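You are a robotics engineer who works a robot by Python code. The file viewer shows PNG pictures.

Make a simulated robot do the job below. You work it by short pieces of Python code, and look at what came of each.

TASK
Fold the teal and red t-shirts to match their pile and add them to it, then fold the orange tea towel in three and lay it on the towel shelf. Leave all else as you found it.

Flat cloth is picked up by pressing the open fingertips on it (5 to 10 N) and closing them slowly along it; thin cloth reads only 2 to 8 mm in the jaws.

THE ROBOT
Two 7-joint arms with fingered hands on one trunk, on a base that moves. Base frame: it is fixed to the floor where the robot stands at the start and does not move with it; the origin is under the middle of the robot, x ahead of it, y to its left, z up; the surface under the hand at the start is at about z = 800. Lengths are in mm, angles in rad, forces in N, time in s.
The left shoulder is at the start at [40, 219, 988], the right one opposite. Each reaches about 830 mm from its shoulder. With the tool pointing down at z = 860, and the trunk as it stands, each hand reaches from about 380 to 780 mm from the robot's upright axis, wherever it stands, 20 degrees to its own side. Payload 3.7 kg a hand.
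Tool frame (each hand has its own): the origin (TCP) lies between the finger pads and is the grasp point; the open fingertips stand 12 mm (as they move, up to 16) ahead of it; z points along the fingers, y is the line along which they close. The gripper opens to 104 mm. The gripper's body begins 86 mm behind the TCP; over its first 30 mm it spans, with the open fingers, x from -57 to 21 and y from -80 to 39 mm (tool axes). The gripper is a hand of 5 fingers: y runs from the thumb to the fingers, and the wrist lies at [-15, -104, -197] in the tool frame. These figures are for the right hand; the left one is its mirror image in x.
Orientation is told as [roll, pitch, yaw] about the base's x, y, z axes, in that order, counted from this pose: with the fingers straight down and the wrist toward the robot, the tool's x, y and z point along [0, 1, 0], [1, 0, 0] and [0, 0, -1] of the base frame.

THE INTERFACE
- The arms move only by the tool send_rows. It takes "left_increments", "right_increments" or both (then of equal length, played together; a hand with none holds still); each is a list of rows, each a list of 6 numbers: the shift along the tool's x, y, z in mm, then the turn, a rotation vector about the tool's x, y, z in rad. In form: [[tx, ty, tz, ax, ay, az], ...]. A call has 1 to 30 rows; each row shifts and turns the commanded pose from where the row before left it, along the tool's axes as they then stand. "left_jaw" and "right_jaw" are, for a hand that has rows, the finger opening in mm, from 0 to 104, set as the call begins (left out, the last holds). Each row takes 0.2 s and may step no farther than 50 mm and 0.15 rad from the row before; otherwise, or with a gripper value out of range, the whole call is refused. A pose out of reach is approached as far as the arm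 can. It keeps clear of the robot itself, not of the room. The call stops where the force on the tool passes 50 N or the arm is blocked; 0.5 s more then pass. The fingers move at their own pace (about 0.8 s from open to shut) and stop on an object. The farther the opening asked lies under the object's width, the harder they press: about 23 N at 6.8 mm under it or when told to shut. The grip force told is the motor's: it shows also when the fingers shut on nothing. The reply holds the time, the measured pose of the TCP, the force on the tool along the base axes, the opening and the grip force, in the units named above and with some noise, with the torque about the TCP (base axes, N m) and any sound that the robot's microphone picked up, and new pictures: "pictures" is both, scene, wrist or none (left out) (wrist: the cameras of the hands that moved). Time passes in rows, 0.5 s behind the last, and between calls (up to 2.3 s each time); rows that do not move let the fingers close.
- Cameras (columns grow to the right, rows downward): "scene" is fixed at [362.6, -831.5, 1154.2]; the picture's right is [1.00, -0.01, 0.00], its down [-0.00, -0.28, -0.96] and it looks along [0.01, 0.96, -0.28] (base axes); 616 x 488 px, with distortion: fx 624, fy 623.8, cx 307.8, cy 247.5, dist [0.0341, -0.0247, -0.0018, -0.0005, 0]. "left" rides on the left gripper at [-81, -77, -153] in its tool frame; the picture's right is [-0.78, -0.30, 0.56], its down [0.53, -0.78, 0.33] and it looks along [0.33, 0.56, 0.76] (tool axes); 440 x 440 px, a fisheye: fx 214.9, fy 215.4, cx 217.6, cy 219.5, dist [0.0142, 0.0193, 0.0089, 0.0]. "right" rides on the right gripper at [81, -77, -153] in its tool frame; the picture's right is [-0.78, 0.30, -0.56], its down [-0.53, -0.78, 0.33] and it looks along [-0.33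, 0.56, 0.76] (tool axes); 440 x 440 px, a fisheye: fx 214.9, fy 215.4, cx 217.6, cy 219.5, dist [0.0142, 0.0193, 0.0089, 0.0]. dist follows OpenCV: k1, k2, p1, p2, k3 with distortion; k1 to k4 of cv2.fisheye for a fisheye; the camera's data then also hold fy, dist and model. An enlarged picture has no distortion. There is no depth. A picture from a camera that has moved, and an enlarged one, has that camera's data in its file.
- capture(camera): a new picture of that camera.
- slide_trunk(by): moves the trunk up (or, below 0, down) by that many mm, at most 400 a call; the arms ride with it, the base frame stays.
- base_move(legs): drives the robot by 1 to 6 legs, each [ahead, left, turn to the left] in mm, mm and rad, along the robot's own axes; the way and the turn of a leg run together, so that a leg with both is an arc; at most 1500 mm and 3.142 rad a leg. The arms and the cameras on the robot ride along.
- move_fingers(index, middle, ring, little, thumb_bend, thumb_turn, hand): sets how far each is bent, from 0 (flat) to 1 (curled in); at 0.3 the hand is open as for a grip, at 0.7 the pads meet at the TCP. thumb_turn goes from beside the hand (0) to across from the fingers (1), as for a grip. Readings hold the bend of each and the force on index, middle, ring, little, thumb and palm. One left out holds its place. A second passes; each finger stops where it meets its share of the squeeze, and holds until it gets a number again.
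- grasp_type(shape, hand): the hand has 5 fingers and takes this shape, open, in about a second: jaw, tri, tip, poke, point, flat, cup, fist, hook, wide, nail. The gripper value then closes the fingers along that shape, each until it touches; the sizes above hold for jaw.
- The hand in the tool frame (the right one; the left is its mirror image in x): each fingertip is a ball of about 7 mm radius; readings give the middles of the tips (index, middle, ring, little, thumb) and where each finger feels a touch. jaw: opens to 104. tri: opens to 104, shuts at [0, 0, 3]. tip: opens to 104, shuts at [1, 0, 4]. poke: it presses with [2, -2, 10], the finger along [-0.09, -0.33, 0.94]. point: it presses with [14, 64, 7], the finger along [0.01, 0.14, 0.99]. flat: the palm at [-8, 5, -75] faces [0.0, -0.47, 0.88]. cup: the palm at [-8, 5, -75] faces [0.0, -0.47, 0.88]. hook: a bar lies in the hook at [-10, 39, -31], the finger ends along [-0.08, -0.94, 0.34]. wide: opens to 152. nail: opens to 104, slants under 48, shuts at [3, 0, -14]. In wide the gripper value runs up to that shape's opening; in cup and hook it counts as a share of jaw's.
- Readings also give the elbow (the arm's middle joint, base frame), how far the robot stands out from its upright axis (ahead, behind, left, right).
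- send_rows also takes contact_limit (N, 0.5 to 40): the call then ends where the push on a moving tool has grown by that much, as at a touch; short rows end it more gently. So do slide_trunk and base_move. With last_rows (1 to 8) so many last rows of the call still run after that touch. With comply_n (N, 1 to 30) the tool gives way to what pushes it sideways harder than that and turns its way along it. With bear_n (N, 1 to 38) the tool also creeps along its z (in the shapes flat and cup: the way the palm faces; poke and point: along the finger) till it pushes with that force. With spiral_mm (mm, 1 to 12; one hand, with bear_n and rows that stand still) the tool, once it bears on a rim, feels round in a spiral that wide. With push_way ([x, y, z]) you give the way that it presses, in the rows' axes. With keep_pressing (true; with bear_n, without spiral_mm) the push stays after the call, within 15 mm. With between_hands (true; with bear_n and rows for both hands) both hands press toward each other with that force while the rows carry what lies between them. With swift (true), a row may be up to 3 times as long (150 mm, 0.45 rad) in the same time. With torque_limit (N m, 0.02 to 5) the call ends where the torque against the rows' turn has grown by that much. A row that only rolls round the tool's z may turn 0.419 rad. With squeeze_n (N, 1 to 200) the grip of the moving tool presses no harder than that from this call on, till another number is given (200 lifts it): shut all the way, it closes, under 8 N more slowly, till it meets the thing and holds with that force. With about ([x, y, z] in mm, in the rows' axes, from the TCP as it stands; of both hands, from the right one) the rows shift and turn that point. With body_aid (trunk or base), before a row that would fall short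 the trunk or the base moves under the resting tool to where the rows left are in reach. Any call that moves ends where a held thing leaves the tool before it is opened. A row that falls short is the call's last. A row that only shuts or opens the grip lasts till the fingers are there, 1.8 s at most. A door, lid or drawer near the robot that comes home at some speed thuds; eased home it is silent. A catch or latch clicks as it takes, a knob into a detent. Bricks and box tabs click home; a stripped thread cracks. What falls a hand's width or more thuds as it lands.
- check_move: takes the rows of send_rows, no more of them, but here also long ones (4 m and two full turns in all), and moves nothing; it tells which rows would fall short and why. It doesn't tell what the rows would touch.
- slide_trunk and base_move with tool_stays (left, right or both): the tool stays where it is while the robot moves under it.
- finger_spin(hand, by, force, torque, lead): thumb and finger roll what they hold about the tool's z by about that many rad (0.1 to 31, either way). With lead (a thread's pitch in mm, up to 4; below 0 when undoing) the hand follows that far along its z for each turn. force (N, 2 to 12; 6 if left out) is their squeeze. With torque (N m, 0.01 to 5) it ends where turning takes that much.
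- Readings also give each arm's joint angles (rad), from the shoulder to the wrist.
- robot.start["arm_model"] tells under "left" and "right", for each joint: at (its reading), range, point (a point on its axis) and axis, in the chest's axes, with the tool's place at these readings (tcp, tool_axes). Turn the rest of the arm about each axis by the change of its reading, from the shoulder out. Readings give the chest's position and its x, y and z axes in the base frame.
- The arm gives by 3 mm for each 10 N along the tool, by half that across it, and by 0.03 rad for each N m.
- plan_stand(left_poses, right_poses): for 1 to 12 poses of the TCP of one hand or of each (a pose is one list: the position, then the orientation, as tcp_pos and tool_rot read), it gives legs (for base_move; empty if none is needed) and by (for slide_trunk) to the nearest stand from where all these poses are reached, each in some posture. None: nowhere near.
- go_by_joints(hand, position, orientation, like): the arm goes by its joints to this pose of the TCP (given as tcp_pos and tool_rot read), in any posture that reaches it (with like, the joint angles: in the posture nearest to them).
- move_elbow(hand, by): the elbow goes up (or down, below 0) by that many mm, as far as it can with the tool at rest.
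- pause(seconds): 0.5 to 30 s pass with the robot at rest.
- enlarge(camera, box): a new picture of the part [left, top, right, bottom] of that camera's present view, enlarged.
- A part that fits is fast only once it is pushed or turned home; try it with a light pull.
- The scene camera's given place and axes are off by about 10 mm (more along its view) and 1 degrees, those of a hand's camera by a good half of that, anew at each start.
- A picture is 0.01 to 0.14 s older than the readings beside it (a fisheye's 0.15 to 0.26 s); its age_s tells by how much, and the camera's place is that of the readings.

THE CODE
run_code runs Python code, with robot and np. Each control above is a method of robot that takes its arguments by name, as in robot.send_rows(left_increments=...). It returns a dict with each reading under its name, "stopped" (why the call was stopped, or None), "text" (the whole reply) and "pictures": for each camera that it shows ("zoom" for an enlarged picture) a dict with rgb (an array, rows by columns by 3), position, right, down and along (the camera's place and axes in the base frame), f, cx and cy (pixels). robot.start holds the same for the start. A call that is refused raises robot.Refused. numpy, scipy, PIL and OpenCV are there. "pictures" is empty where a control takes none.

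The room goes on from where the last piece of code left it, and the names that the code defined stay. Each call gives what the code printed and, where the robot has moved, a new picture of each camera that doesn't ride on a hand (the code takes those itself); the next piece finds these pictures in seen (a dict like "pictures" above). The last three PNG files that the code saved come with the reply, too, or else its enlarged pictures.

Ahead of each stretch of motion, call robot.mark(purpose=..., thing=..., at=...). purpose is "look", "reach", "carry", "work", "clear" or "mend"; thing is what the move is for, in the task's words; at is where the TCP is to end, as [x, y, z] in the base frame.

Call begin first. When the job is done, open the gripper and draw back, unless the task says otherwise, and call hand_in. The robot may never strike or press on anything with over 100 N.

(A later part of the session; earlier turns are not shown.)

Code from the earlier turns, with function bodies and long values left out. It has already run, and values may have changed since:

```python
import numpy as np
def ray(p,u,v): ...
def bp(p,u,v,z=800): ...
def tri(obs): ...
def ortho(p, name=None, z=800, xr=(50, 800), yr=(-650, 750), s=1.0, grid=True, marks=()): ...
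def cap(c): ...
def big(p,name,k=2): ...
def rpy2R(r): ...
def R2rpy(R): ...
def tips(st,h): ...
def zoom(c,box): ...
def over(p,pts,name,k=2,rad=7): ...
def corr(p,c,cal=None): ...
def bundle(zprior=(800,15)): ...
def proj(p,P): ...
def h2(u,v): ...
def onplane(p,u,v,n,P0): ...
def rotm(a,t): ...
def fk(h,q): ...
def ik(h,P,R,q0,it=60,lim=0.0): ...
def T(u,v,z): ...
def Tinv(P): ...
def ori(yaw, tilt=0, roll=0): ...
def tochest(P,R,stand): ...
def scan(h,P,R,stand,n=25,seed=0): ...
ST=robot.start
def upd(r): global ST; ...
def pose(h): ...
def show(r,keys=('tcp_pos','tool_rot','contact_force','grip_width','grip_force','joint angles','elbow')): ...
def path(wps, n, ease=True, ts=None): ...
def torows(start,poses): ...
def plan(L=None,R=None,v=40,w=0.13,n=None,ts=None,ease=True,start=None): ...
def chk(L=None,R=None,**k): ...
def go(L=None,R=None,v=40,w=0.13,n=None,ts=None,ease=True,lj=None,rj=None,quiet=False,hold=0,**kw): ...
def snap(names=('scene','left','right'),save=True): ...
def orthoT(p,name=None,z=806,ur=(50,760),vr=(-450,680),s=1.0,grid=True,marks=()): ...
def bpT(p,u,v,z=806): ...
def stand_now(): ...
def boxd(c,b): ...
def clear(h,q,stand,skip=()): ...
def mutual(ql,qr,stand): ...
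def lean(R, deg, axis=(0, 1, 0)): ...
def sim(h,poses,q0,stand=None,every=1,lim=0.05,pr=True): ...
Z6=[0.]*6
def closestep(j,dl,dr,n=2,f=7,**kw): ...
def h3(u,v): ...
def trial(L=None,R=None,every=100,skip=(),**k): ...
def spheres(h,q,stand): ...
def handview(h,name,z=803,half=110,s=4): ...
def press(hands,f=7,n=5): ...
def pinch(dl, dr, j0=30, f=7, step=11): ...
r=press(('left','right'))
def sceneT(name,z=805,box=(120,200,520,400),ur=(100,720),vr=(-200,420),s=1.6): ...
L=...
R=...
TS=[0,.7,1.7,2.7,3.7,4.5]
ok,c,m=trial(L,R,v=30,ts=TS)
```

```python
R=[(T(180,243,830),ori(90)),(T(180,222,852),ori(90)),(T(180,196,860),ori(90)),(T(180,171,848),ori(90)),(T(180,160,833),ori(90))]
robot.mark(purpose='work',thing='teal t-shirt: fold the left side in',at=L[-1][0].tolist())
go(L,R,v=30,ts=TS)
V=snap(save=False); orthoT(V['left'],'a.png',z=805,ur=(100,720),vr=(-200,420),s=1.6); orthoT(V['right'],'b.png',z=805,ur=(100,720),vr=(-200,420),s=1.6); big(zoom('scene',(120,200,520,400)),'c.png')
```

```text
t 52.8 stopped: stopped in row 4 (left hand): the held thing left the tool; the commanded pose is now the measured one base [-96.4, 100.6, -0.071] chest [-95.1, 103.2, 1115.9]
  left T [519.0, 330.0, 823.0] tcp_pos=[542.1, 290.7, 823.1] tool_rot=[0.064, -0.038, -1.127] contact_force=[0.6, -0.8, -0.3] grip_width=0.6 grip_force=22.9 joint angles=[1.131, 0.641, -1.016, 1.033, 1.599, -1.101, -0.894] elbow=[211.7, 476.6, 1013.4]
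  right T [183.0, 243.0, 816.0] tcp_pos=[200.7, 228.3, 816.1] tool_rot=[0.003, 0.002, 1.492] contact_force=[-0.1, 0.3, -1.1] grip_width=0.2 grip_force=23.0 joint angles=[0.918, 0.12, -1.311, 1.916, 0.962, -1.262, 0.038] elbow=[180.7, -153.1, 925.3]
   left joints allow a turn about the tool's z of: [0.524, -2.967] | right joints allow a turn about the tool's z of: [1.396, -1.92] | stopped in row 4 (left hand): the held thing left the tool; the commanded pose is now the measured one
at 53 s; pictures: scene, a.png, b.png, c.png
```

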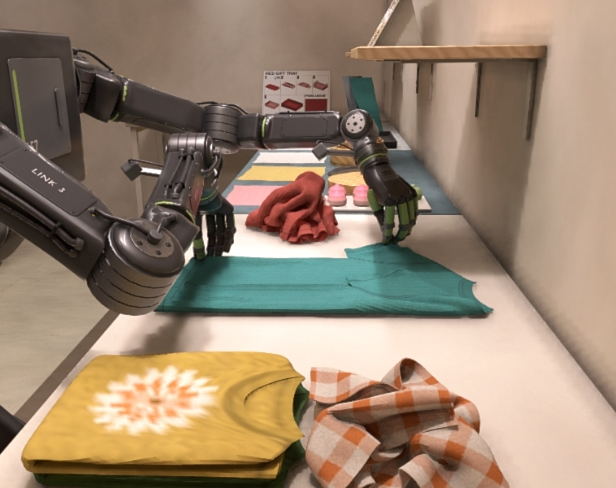

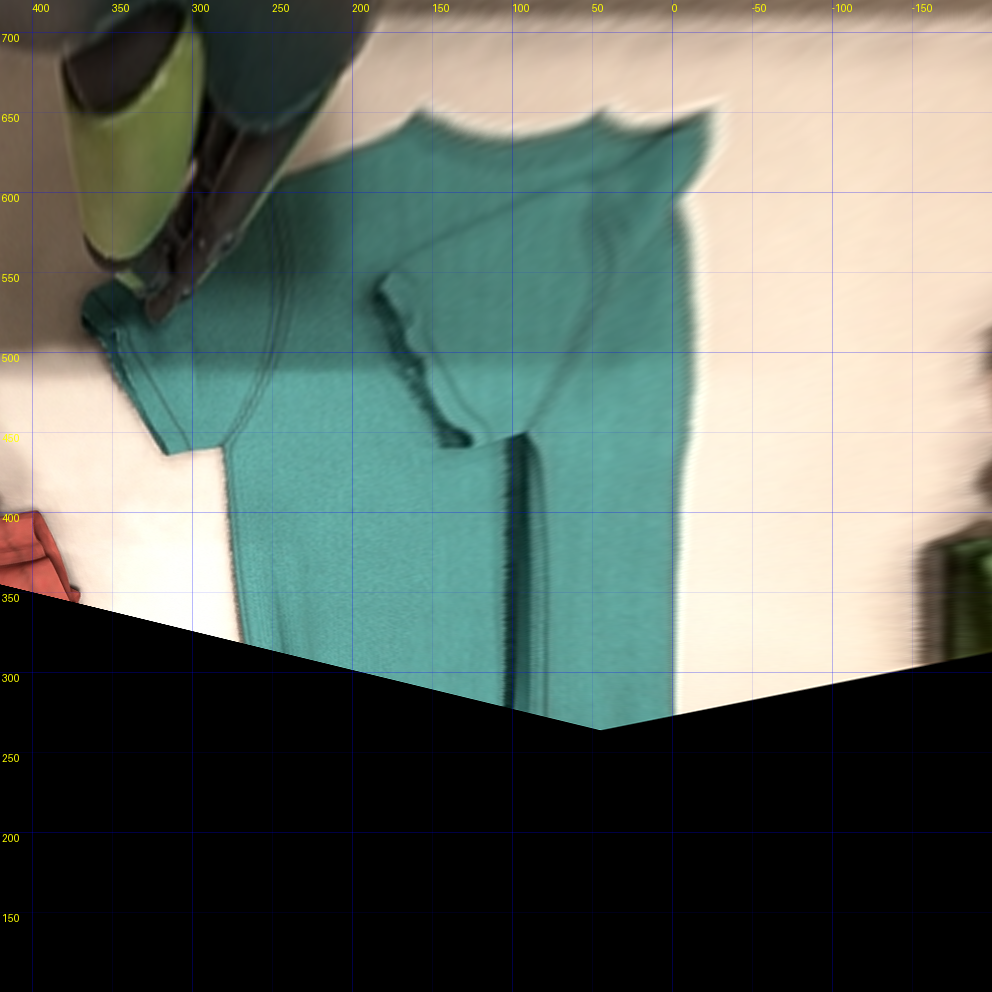

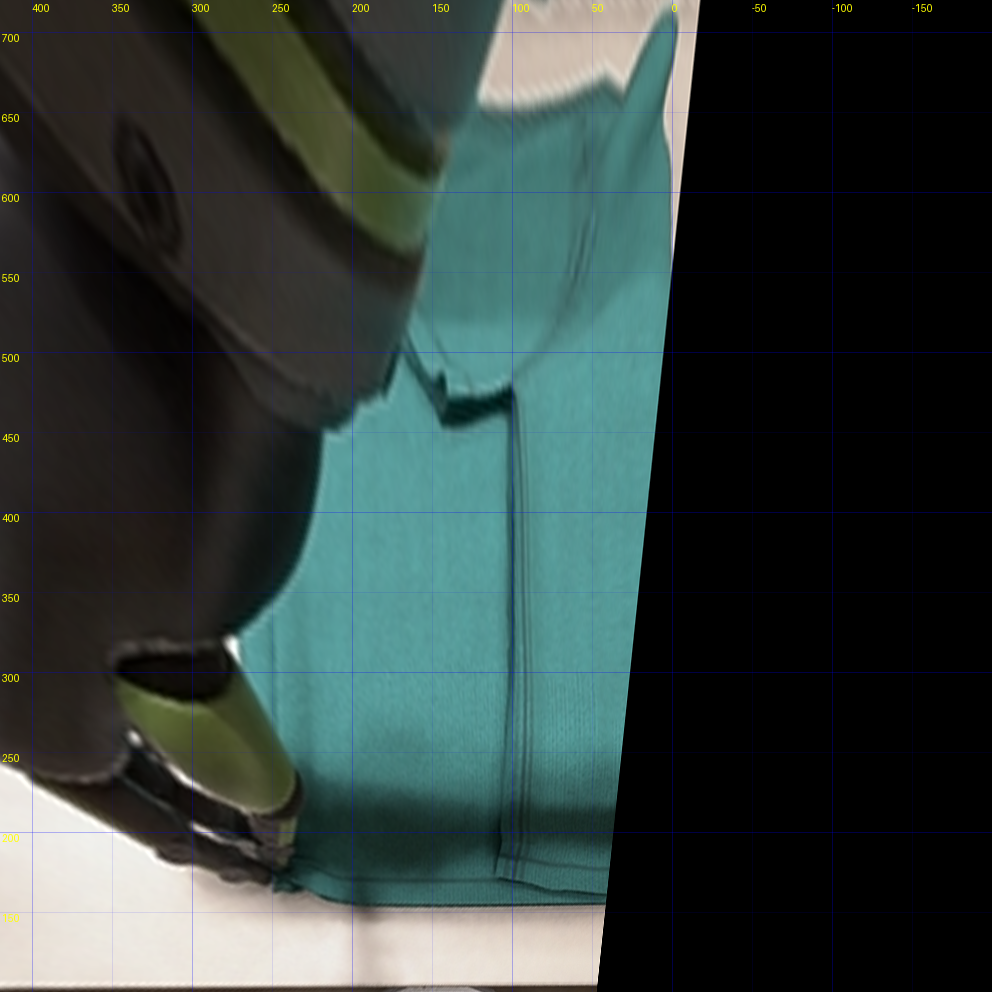

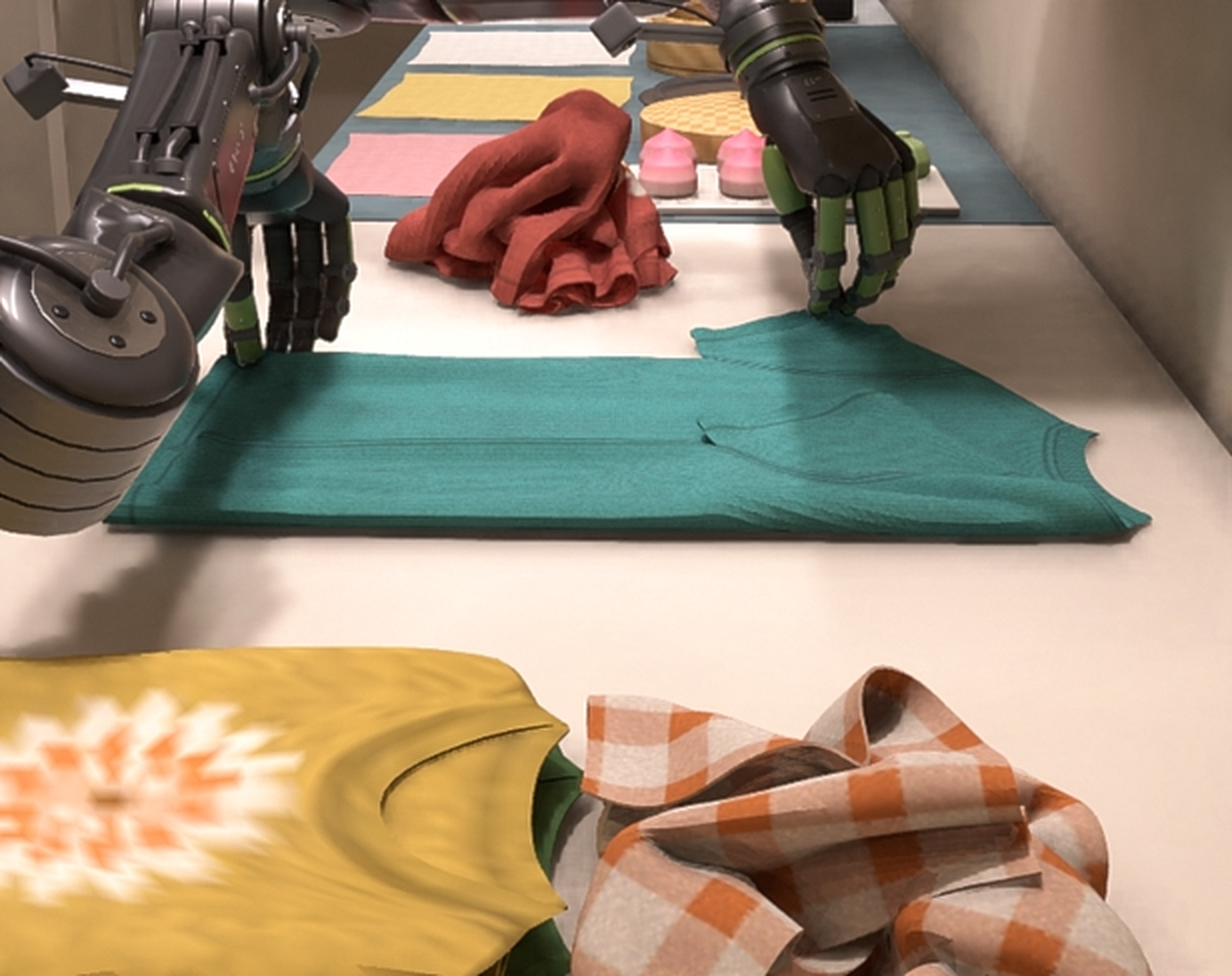

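```python
handview('left','a.png',half=80,s=5);big(zoom('right',(150,190,270,310)),'b.png')
```

```text
at 53 s; pictures: a.png, b.png
```

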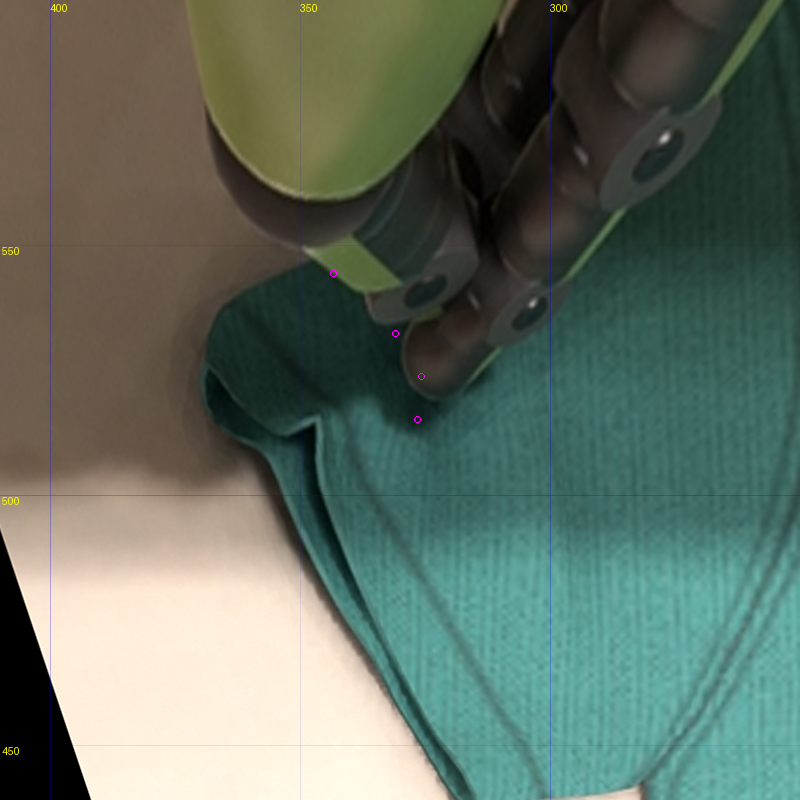

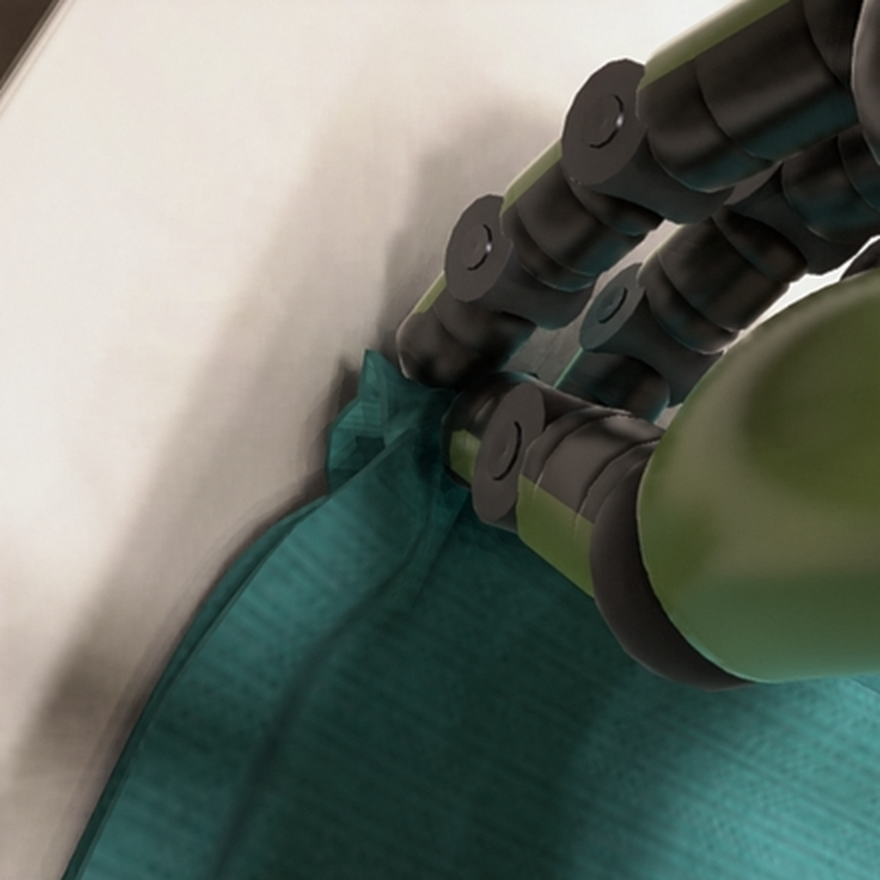

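```python
robot.mark(purpose='mend',thing='teal t-shirt, left sleeve',at=T(525,313,813).tolist())
go([(T(515,331,830),ori(-59)),(T(514,331,830),ori(-59)),(T(514,331,820),ori(-59))],None,n=6,ts=[0,1,2,3],lj=44,quiet=True)
r=press(('left',),f=8); show(r,('contact_force','fingertips'))
for j,d in [(34,5),(24,5),(14,5),(6,3)]:
    r=closestep(j,d,None,n=2,f=8); print(j,r['left_contact_force'],r['left_grip_width'],r['left_grip_force'])
r=closestep(0,0,None,n=2,f=6); show(r,('contact_force','grip_width','grip_force','fingertips'))
big(zoom('left',(170,190,290,310)),'a.png')
```

```text
t 56.2 stopped: None base [-96.4, 100.6, -0.071] chest [-96.8, 103.1, 1116.8]
  left T [516.0, 330.0, 811.0] contact_force=[-0.5, 0.2, 7.7] fingertips=[[-6.5, 28.9, 4.6], [11.0, 27.9, 3.3], [28.0, 30.4, -0.7], [41.3, 31.0, -11.6], [-0.3, -29.6, 3.3]]
  right T [182.0, 243.0, 816.0] contact_force=[0.7, 0.7, -0.4] fingertips=[[10.5, 8.2, 4.0], [-11.4, 6.3, 3.1], [-27.2, 2.6, -0.6], [-43.4, 4.1, -11.9], [2.0, 0.2, -0.2]]
   left joints allow a turn about the tool's z of: [0.349, -2.793]
34 [0.5, -1.6, 5.7] 23.5 5.6
24 [-0.9, -0.4, 10.3] 22.7 0.1
14 [-1.7, -1.0, 6.0] 14.1 11.0
6 [-0.8, 1.9, 9.7] 9.0 14.1
t 61.1 stopped: None base [-96.4, 100.6, -0.071] chest [-96.4, 103.2, 1116.7]
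  left T [523.0, 314.0, 812.0] contact_force=[0.6, 0.6, 6.9] grip_width=6.0 grip_force=22.9 fingertips=[[-6.1, 10.0, 3.9], [10.7, 10.2, 3.1], [27.4, 5.2, 0.9], [43.0, 6.7, -13.0], [-1.0, -5.6, 0.8]]
  right T [182.0, 243.0, 816.0] contact_force=[-0.2, -0.1, 0.7] grip_width=0.2 grip_force=23.0 fingertips=[[10.5, 8.2, 4.0], [-11.4, 6.3, 3.1], [-27.2, 2.6, -0.6], [-43.4, 4.1, -11.9], [2.0, 0.2, -0.2]]
   left joints allow a turn about the tool's z of: [0.349, -2.793]
at 61 s; pictures: scene, a.png
```

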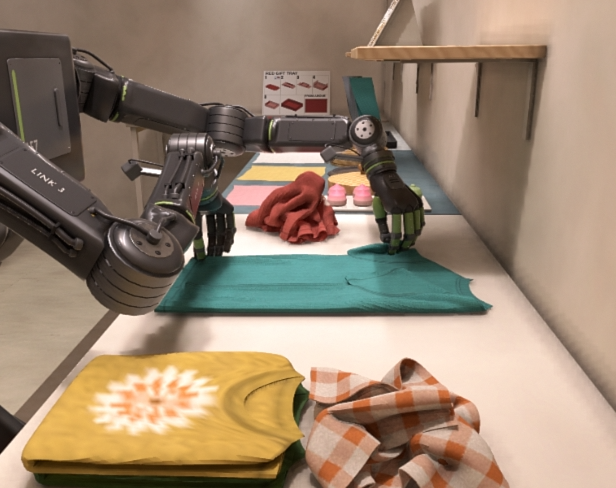

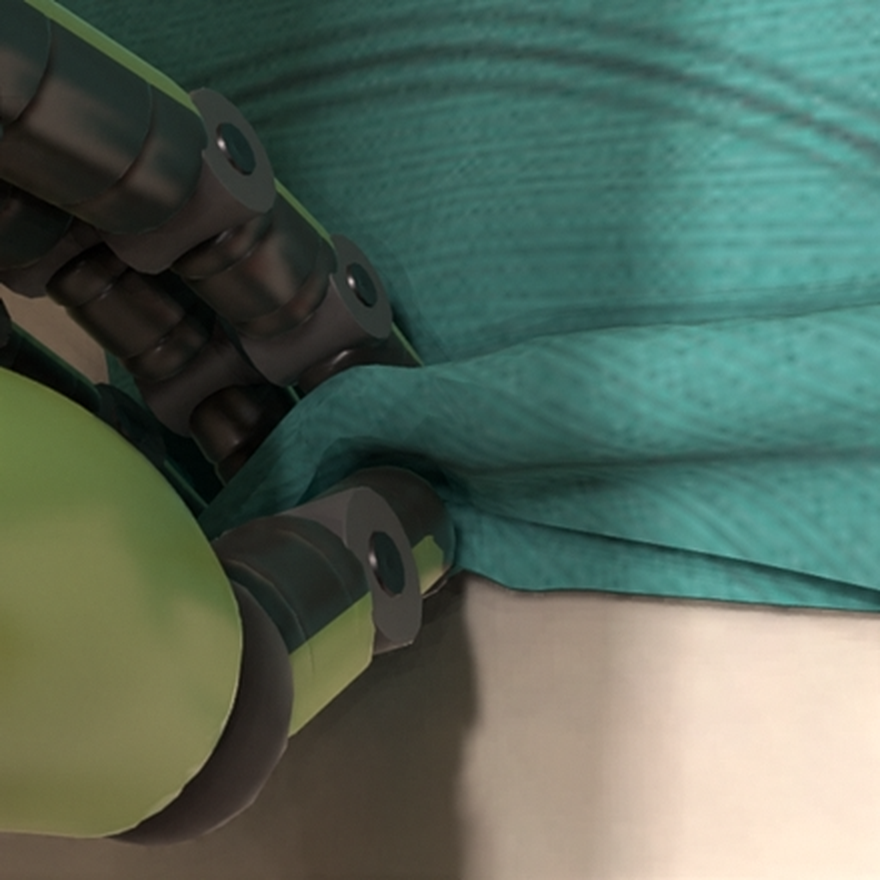

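```python
L=[(T(521,305,845),lean(ori(-61),-10)),(T(520,260,882),lean(ori(-68),-32)),(T(520,205,897),lean(ori(-76),-38)),(T(520,146,876),lean(ori(-83),-32)),(T(520,116,839),lean(ori(-86),-22))]
R=[(T(180,240,830),ori(90)),(T(180,222,852),ori(90)),(T(180,196,860),ori(90)),(T(180,171,848),ori(90)),(T(180,160,833),ori(90))]
ok,c,m=trial(L,R,v=26,ts=TS); print(ok,c,m)
if ok and c>8:
    robot.mark(purpose='work',thing='teal t-shirt: fold the left side in',at=L[-1][0].tolist())
    go(L,R,v=26,ts=TS)
    V=snap(save=False); orthoT(V['left'],'a.png',z=808,ur=(100,720),vr=(-200,420),s=1.6); orthoT(V['right'],'b.png',z=808,ur=(100,720),vr=(-200,420),s=1.6); big(zoom('scene',(120,200,520,400)),'c.png')
```

```text
clear {'left': ((17, 'elbow', 'red'), 15), 'right': ((28, 'elbow', 'pile'), 0)} mutual ((94, 'cam', 'knuckle'), 9) end q {'left': [1.17, 0.32, -1.14, 1.14, 1.39, -0.96, -1.0], 'right': [0.9, 0.38, -1.23, 2.15, 1.06, -1.29, -0.0]}
17 rows; every row is in reach
left fingertips at the last pose, as now bent (base frame): [[523.0, 68.0, 828.0], [539.0, 68.0, 835.0], [554.0, 72.0, 843.0], [563.0, 71.0, 862.0], [527.0, 83.0, 833.0]]
right fingertips at the last pose, as now bent (base frame): [[181.0, 155.0, 829.0], [203.0, 151.0, 831.0], [218.0, 146.0, 834.0], [234.0, 147.0, 846.0], [189.0, 146.0, 834.0]]
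True 17 94
t 65.0 stopped: None base [-96.4, 100.6, -0.071] chest [-95.7, 101.6, 1115.9]
  left T [521.0, 117.0, 834.0] tcp_pos=[528.0, 77.9, 834.3] tool_rot=[0.383, -0.017, -1.579] contact_force=[0.1, 0.4, -1.0] grip_width=1.6 grip_force=22.7 joint angles=[1.161, 0.321, -1.127, 1.141, 1.374, -0.967, -1.0] elbow=[247.9, 383.0, 1004.6]
  right T [179.0, 159.0, 834.0] tcp_pos=[190.8, 145.6, 834.2] tool_rot=[0.003, -0.001, 1.496] contact_force=[0.4, 0.3, 0.5] grip_width=0.2 grip_force=22.1 joint angles=[0.902, 0.37, -1.223, 2.15, 1.061, -1.297, 0.003] elbow=[161.8, -234.9, 935.2]
   left joints allow a turn about the tool's z of: [0.873, -1.745] | right joints allow a turn about the tool's z of: [1.222, -3.316]
at 65 s; pictures: scene, a.png, b.png, c.png
```

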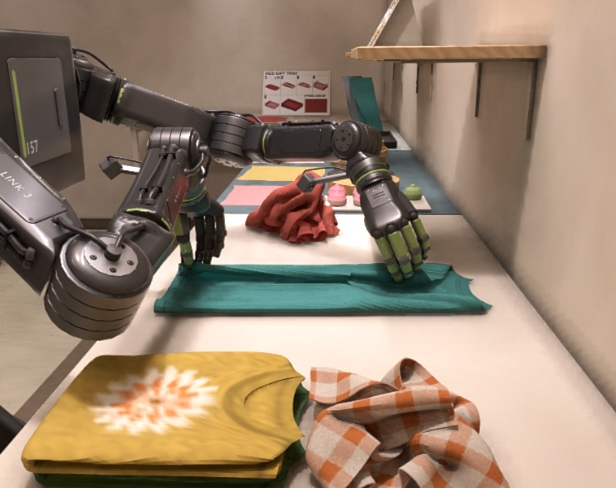

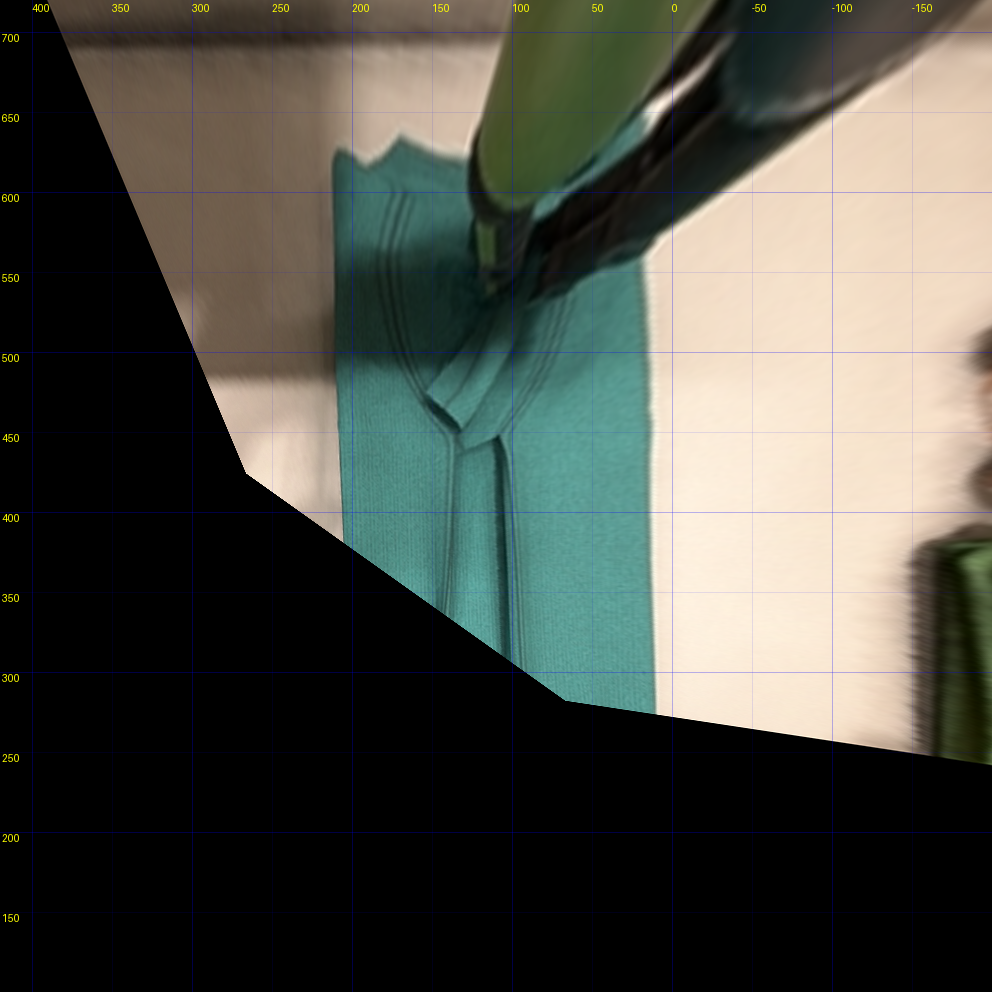

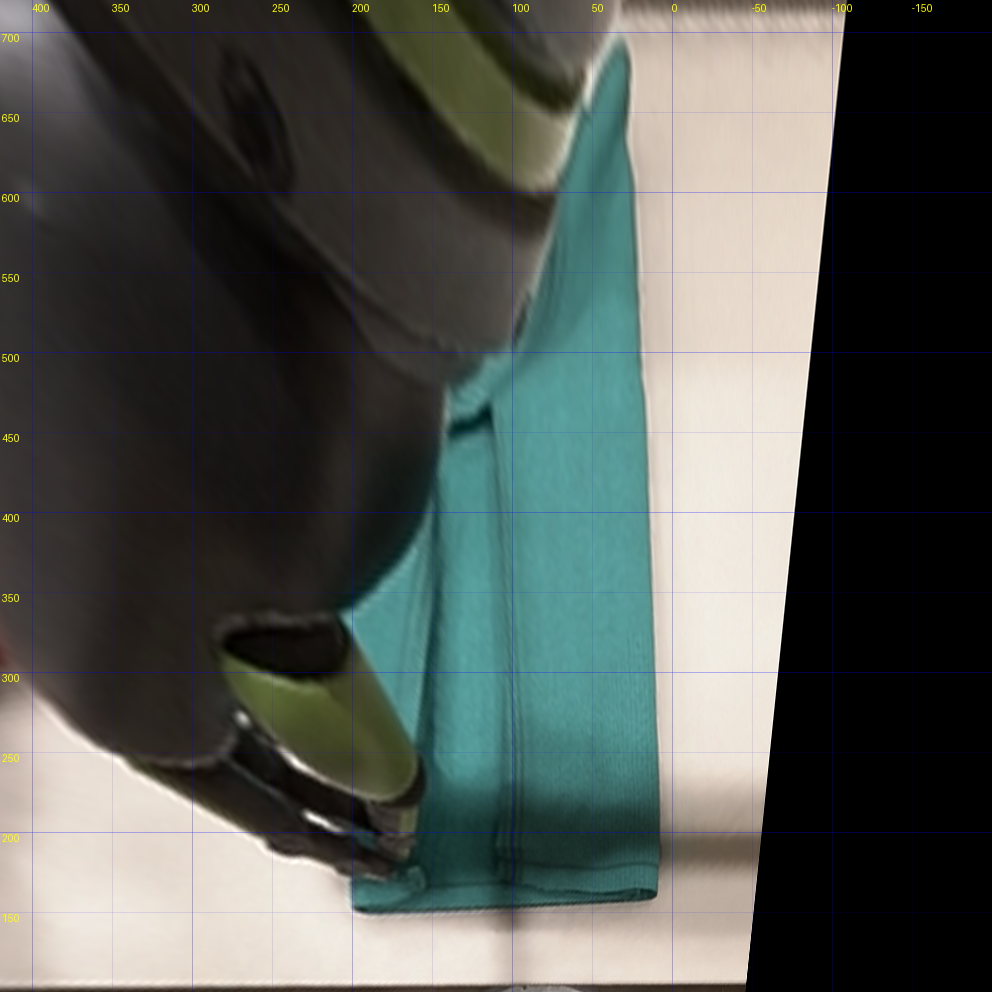

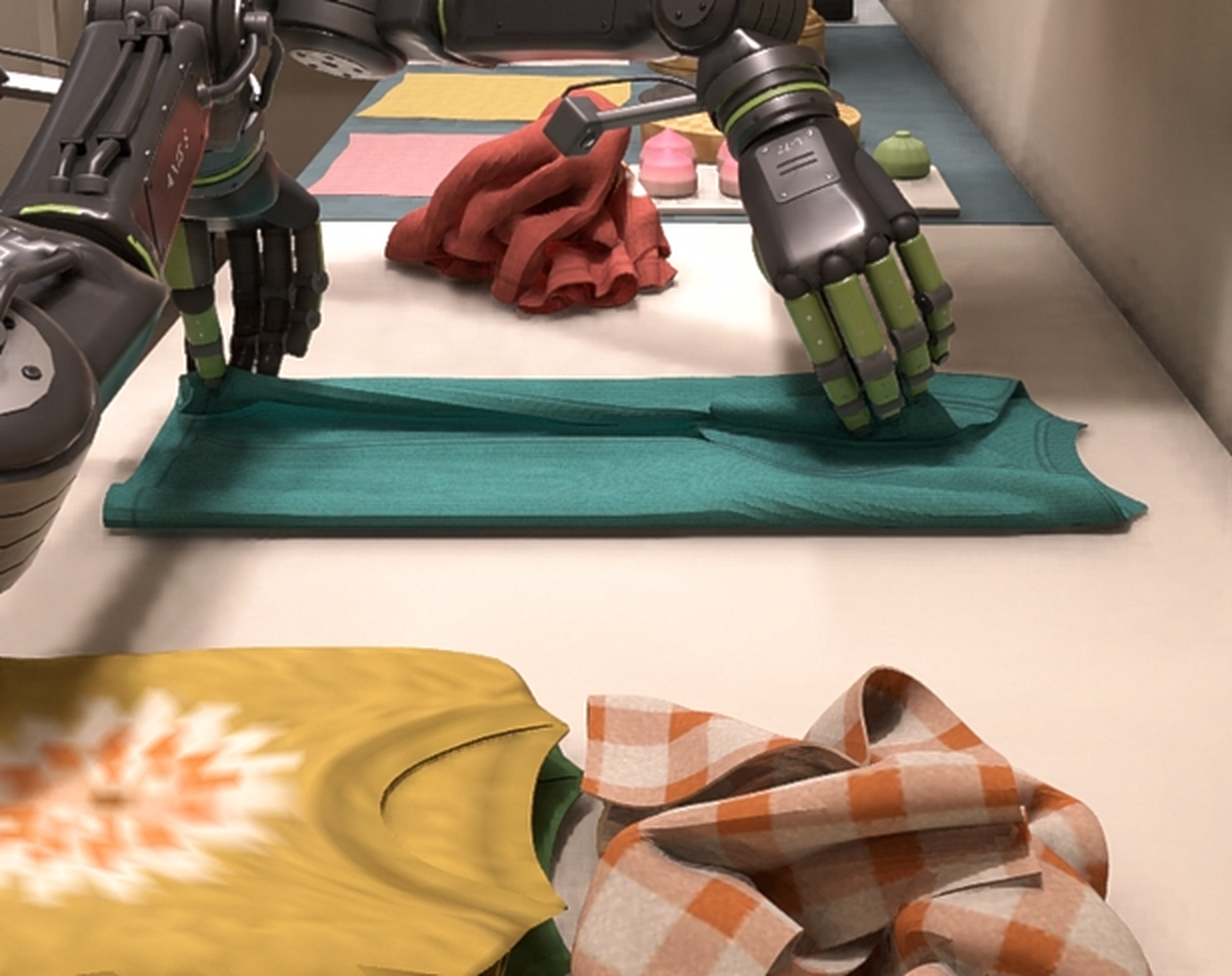

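```python
go([(T(520,108,833),lean(ori(-86),-22))],[(T(180,150,828),ori(90))],n=2,quiet=True)
robot.mark(purpose='work',thing='teal t-shirt: smooth the left flap',at=T(530,170,845).tolist())
L=[(T(520,108,836),lean(ori(-86),-22)),(T(520,110,858),lean(ori(-86),-22)),(T(525,150,856),lean(ori(-95),-20)),(T(530,178,850),lean(ori(-100),-18))]
R=[(T(179,143,827),ori(90)),(T(176,120,826),ori(90)),(T(174,92,828),ori(90)),(T(174,65,850),ori(90))]
ok,c,m=trial(L,R,v=18,ts=[0,1.5,2.5,3.5,4.5]); print(ok,c,m)
go(L,R,v=18,ts=[0,1.5,2.5,3.5,4.5],lj=24,rj=22)
V=snap(save=False); orthoT(V['left'],'a.png',z=812,ur=(100,720),vr=(-200,420),s=1.6); orthoT(V['right'],'b.png',z=808,ur=(100,720),vr=(-200,420),s=1.6); big(zoom('scene',(120,200,520,400)),'c.png')
```

```text
clear {'left': ((11, 'elbow', 'red'), 0), 'right': ((28, 'elbow', 'pile'), 0)} mutual ((121, 'fore', 'knuckle'), 0) end q {'left': [1.25, 0.3, -1.07, 0.86, 1.6, -1.24, -1.45], 'right': [0.88, 0.7, -1.12, 2.34, 1.24, -1.25, -0.12]}
15 rows; every row is in reach
left fingertips at the last pose, as now bent (base frame): [[536.0, 131.0, 845.0], [551.0, 130.0, 850.0], [567.0, 130.0, 858.0], [576.0, 125.0, 876.0], [542.0, 143.0, 850.0]]
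right fingertips at the last pose, as now bent (base frame): [[167.0, 61.0, 847.0], [189.0, 58.0, 848.0], [205.0, 52.0, 851.0], [221.0, 53.0, 863.0], [176.0, 52.0, 851.0]]
True 11 121
t 70.5 stopped: None base [-96.4, 100.6, -0.071] chest [-95.7, 101.1, 1115.9]
  left T [529.0, 178.0, 850.0] tcp_pos=[540.8, 138.2, 850.5] tool_rot=[0.312, 0.053, -1.81] contact_force=[-0.4, -0.1, -0.4] grip_width=24.8 grip_force=0.1 joint angles=[1.244, 0.311, -1.047, 0.885, 1.576, -1.251, -1.445] elbow=[255.5, 375.9, 1027.7]
  right T [174.0, 63.0, 850.0] tcp_pos=[178.4, 50.3, 850.4] tool_rot=[0.007, 0.007, 1.497] contact_force=[0.1, 0.1, -1.0] grip_width=21.9 grip_force=0.0 joint angles=[0.887, 0.696, -1.114, 2.339, 1.248, -1.264, -0.11] elbow=[113.5, -322.1, 963.3]
   left joints allow a turn about the tool's z of: [0.349, -3.665] | right joints allow a turn about the tool's z of: [0.524, -3.491]
at 70 s; pictures: scene, a.png, b.png, c.png
```

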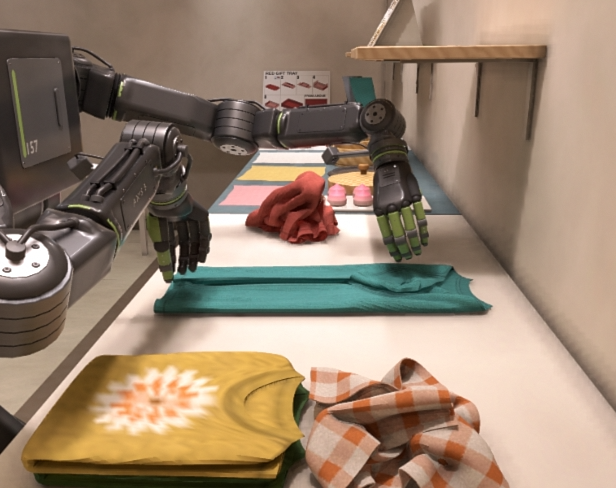

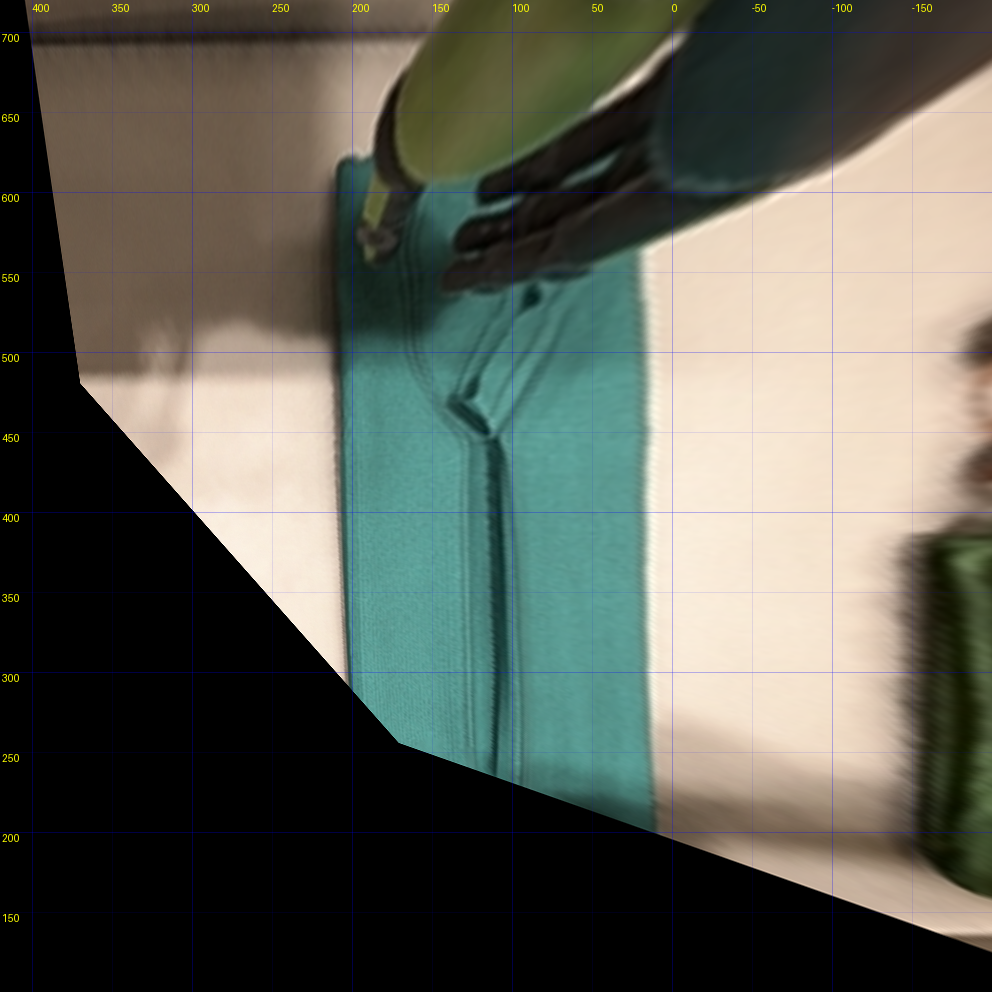

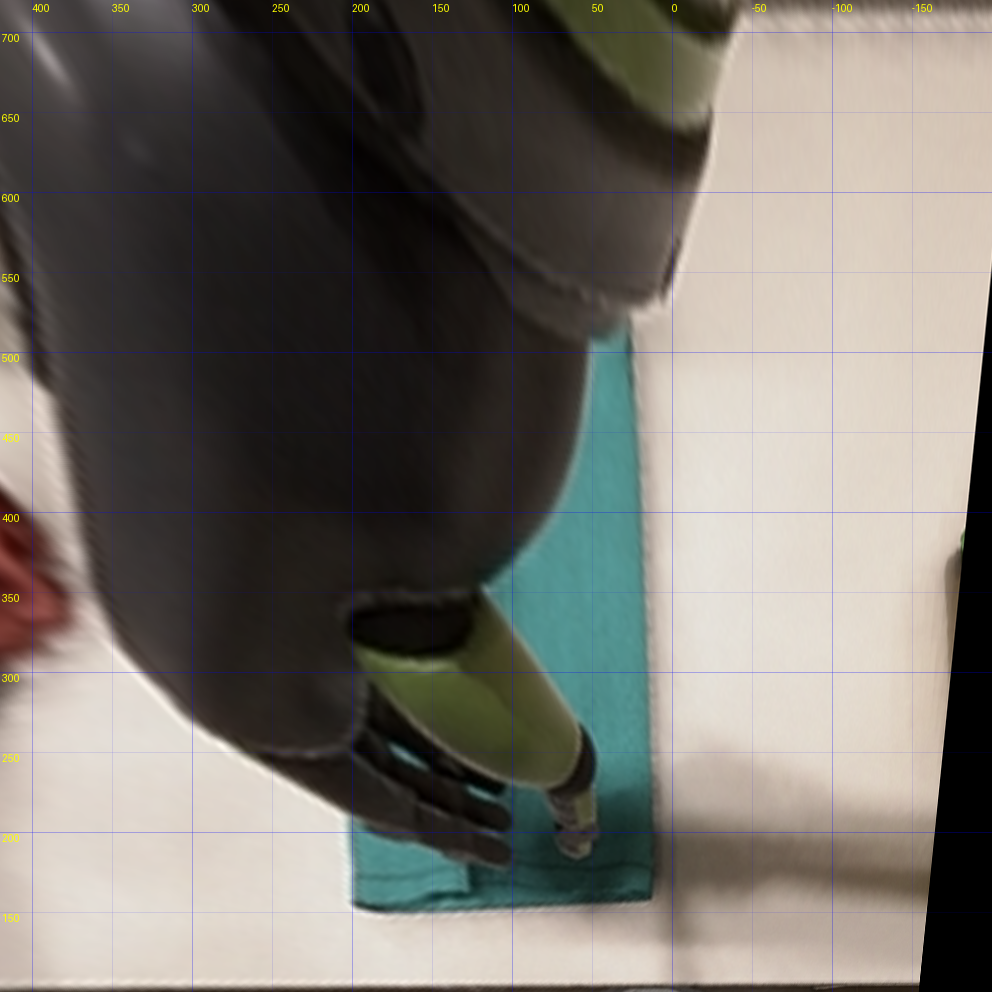

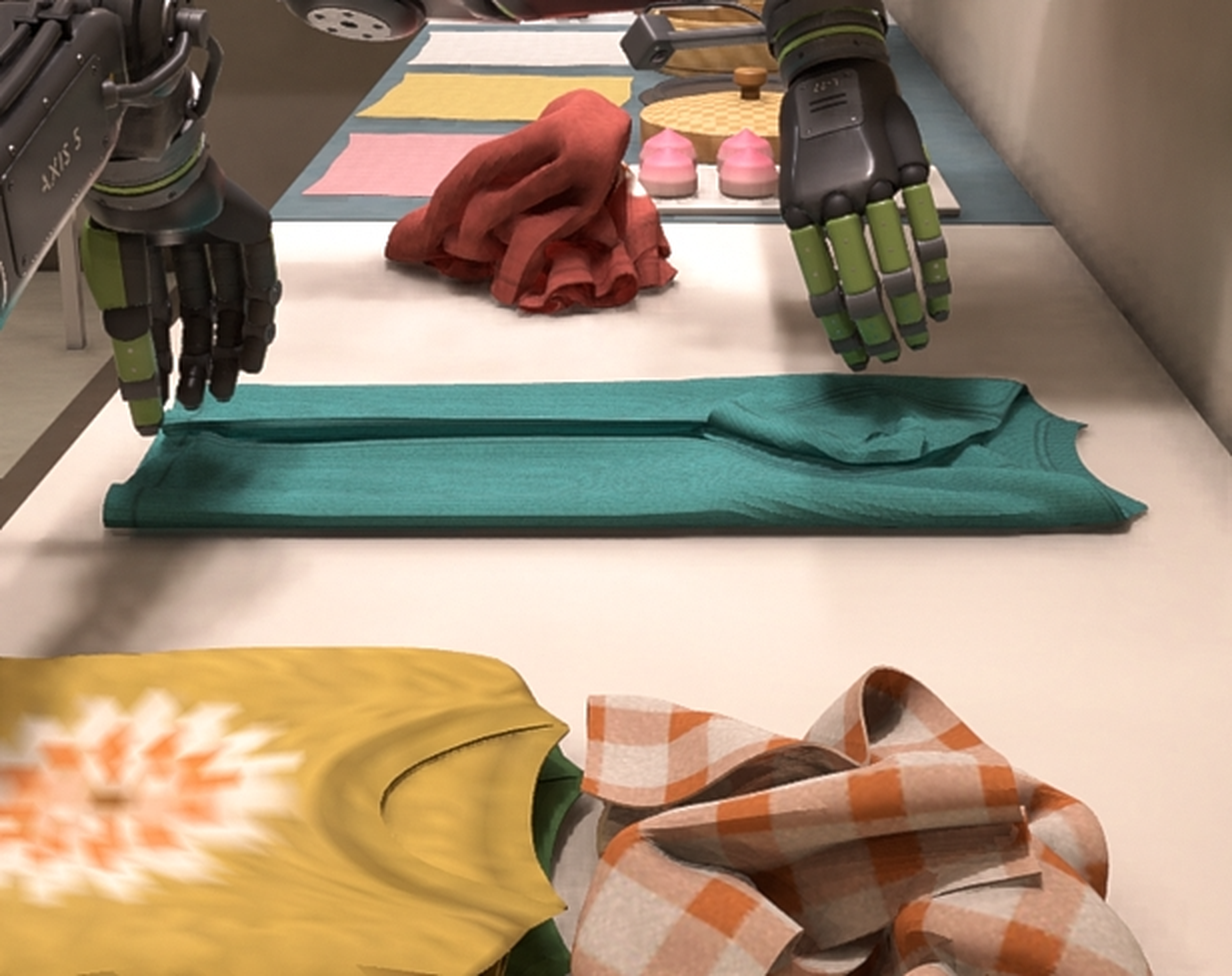

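```python
Rr=lean(ori(-85),-14)
L=[(T(532,158,829),Rr),(T(522,110,828),Rr),(T(510,62,829),lean(ori(-80),-16)),(T(500,45,860),lean(ori(-75),-16))]
ok,c,m=trial(L,None,v=14,ts=[0,1,2.4,3.8,4.8]); print(ok,c,m)
if ok:
    go(L,None,v=14,ts=[0,1,2.4,3.8,4.8],lj=3)
    V=snap(save=False); orthoT(V['left'],'a.png',z=812,ur=(100,720),vr=(-200,420),s=1.6); big(zoom('scene',(120,200,520,400)),'c.png')
```

```text
clear {'left': ((16, 'elbow', 'red'), 12)} mutual ((112, 'cam', 'knuckle'), 15) end q {'left': [1.2, 0.2, -1.16, 1.18, 1.23, -0.97, -0.56]}
17 rows; every row is in reach
left fingertips at the last pose, as now bent (base frame): [[501.0, -10.0, 856.0], [518.0, -7.0, 861.0], [532.0, -4.0, 868.0], [543.0, -3.0, 885.0], [500.0, 30.0, 856.0]]
True 16 112
t 74.7 stopped: None base [-96.4, 100.6, -0.071] chest [-97.1, 100.8, 1116.6]
  left T [501.0, 48.0, 860.0] tcp_pos=[503.3, 10.5, 860.3] tool_rot=[0.267, -0.067, -1.393] contact_force=[0.0, -0.4, 0.6] grip_width=3.2 grip_force=0.0 joint angles=[1.229, 0.215, -1.197, 1.182, 1.258, -0.951, -0.557] elbow=[257.8, 345.9, 1017.2]
  right T [175.0, 64.0, 851.0] tcp_pos=[179.4, 51.1, 851.1] tool_rot=[0.007, 0.007, 1.497] contact_force=[0.0, 0.8, 0.2] grip_width=21.9 grip_force=0.0 joint angles=[0.888, 0.696, -1.114, 2.34, 1.251, -1.264, -0.11] elbow=[113.5, -322.1, 963.3]
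   left joints allow a turn about the tool's z of: [0.698, -2.269]
at 75 s; pictures: scene, a.png, c.png
```

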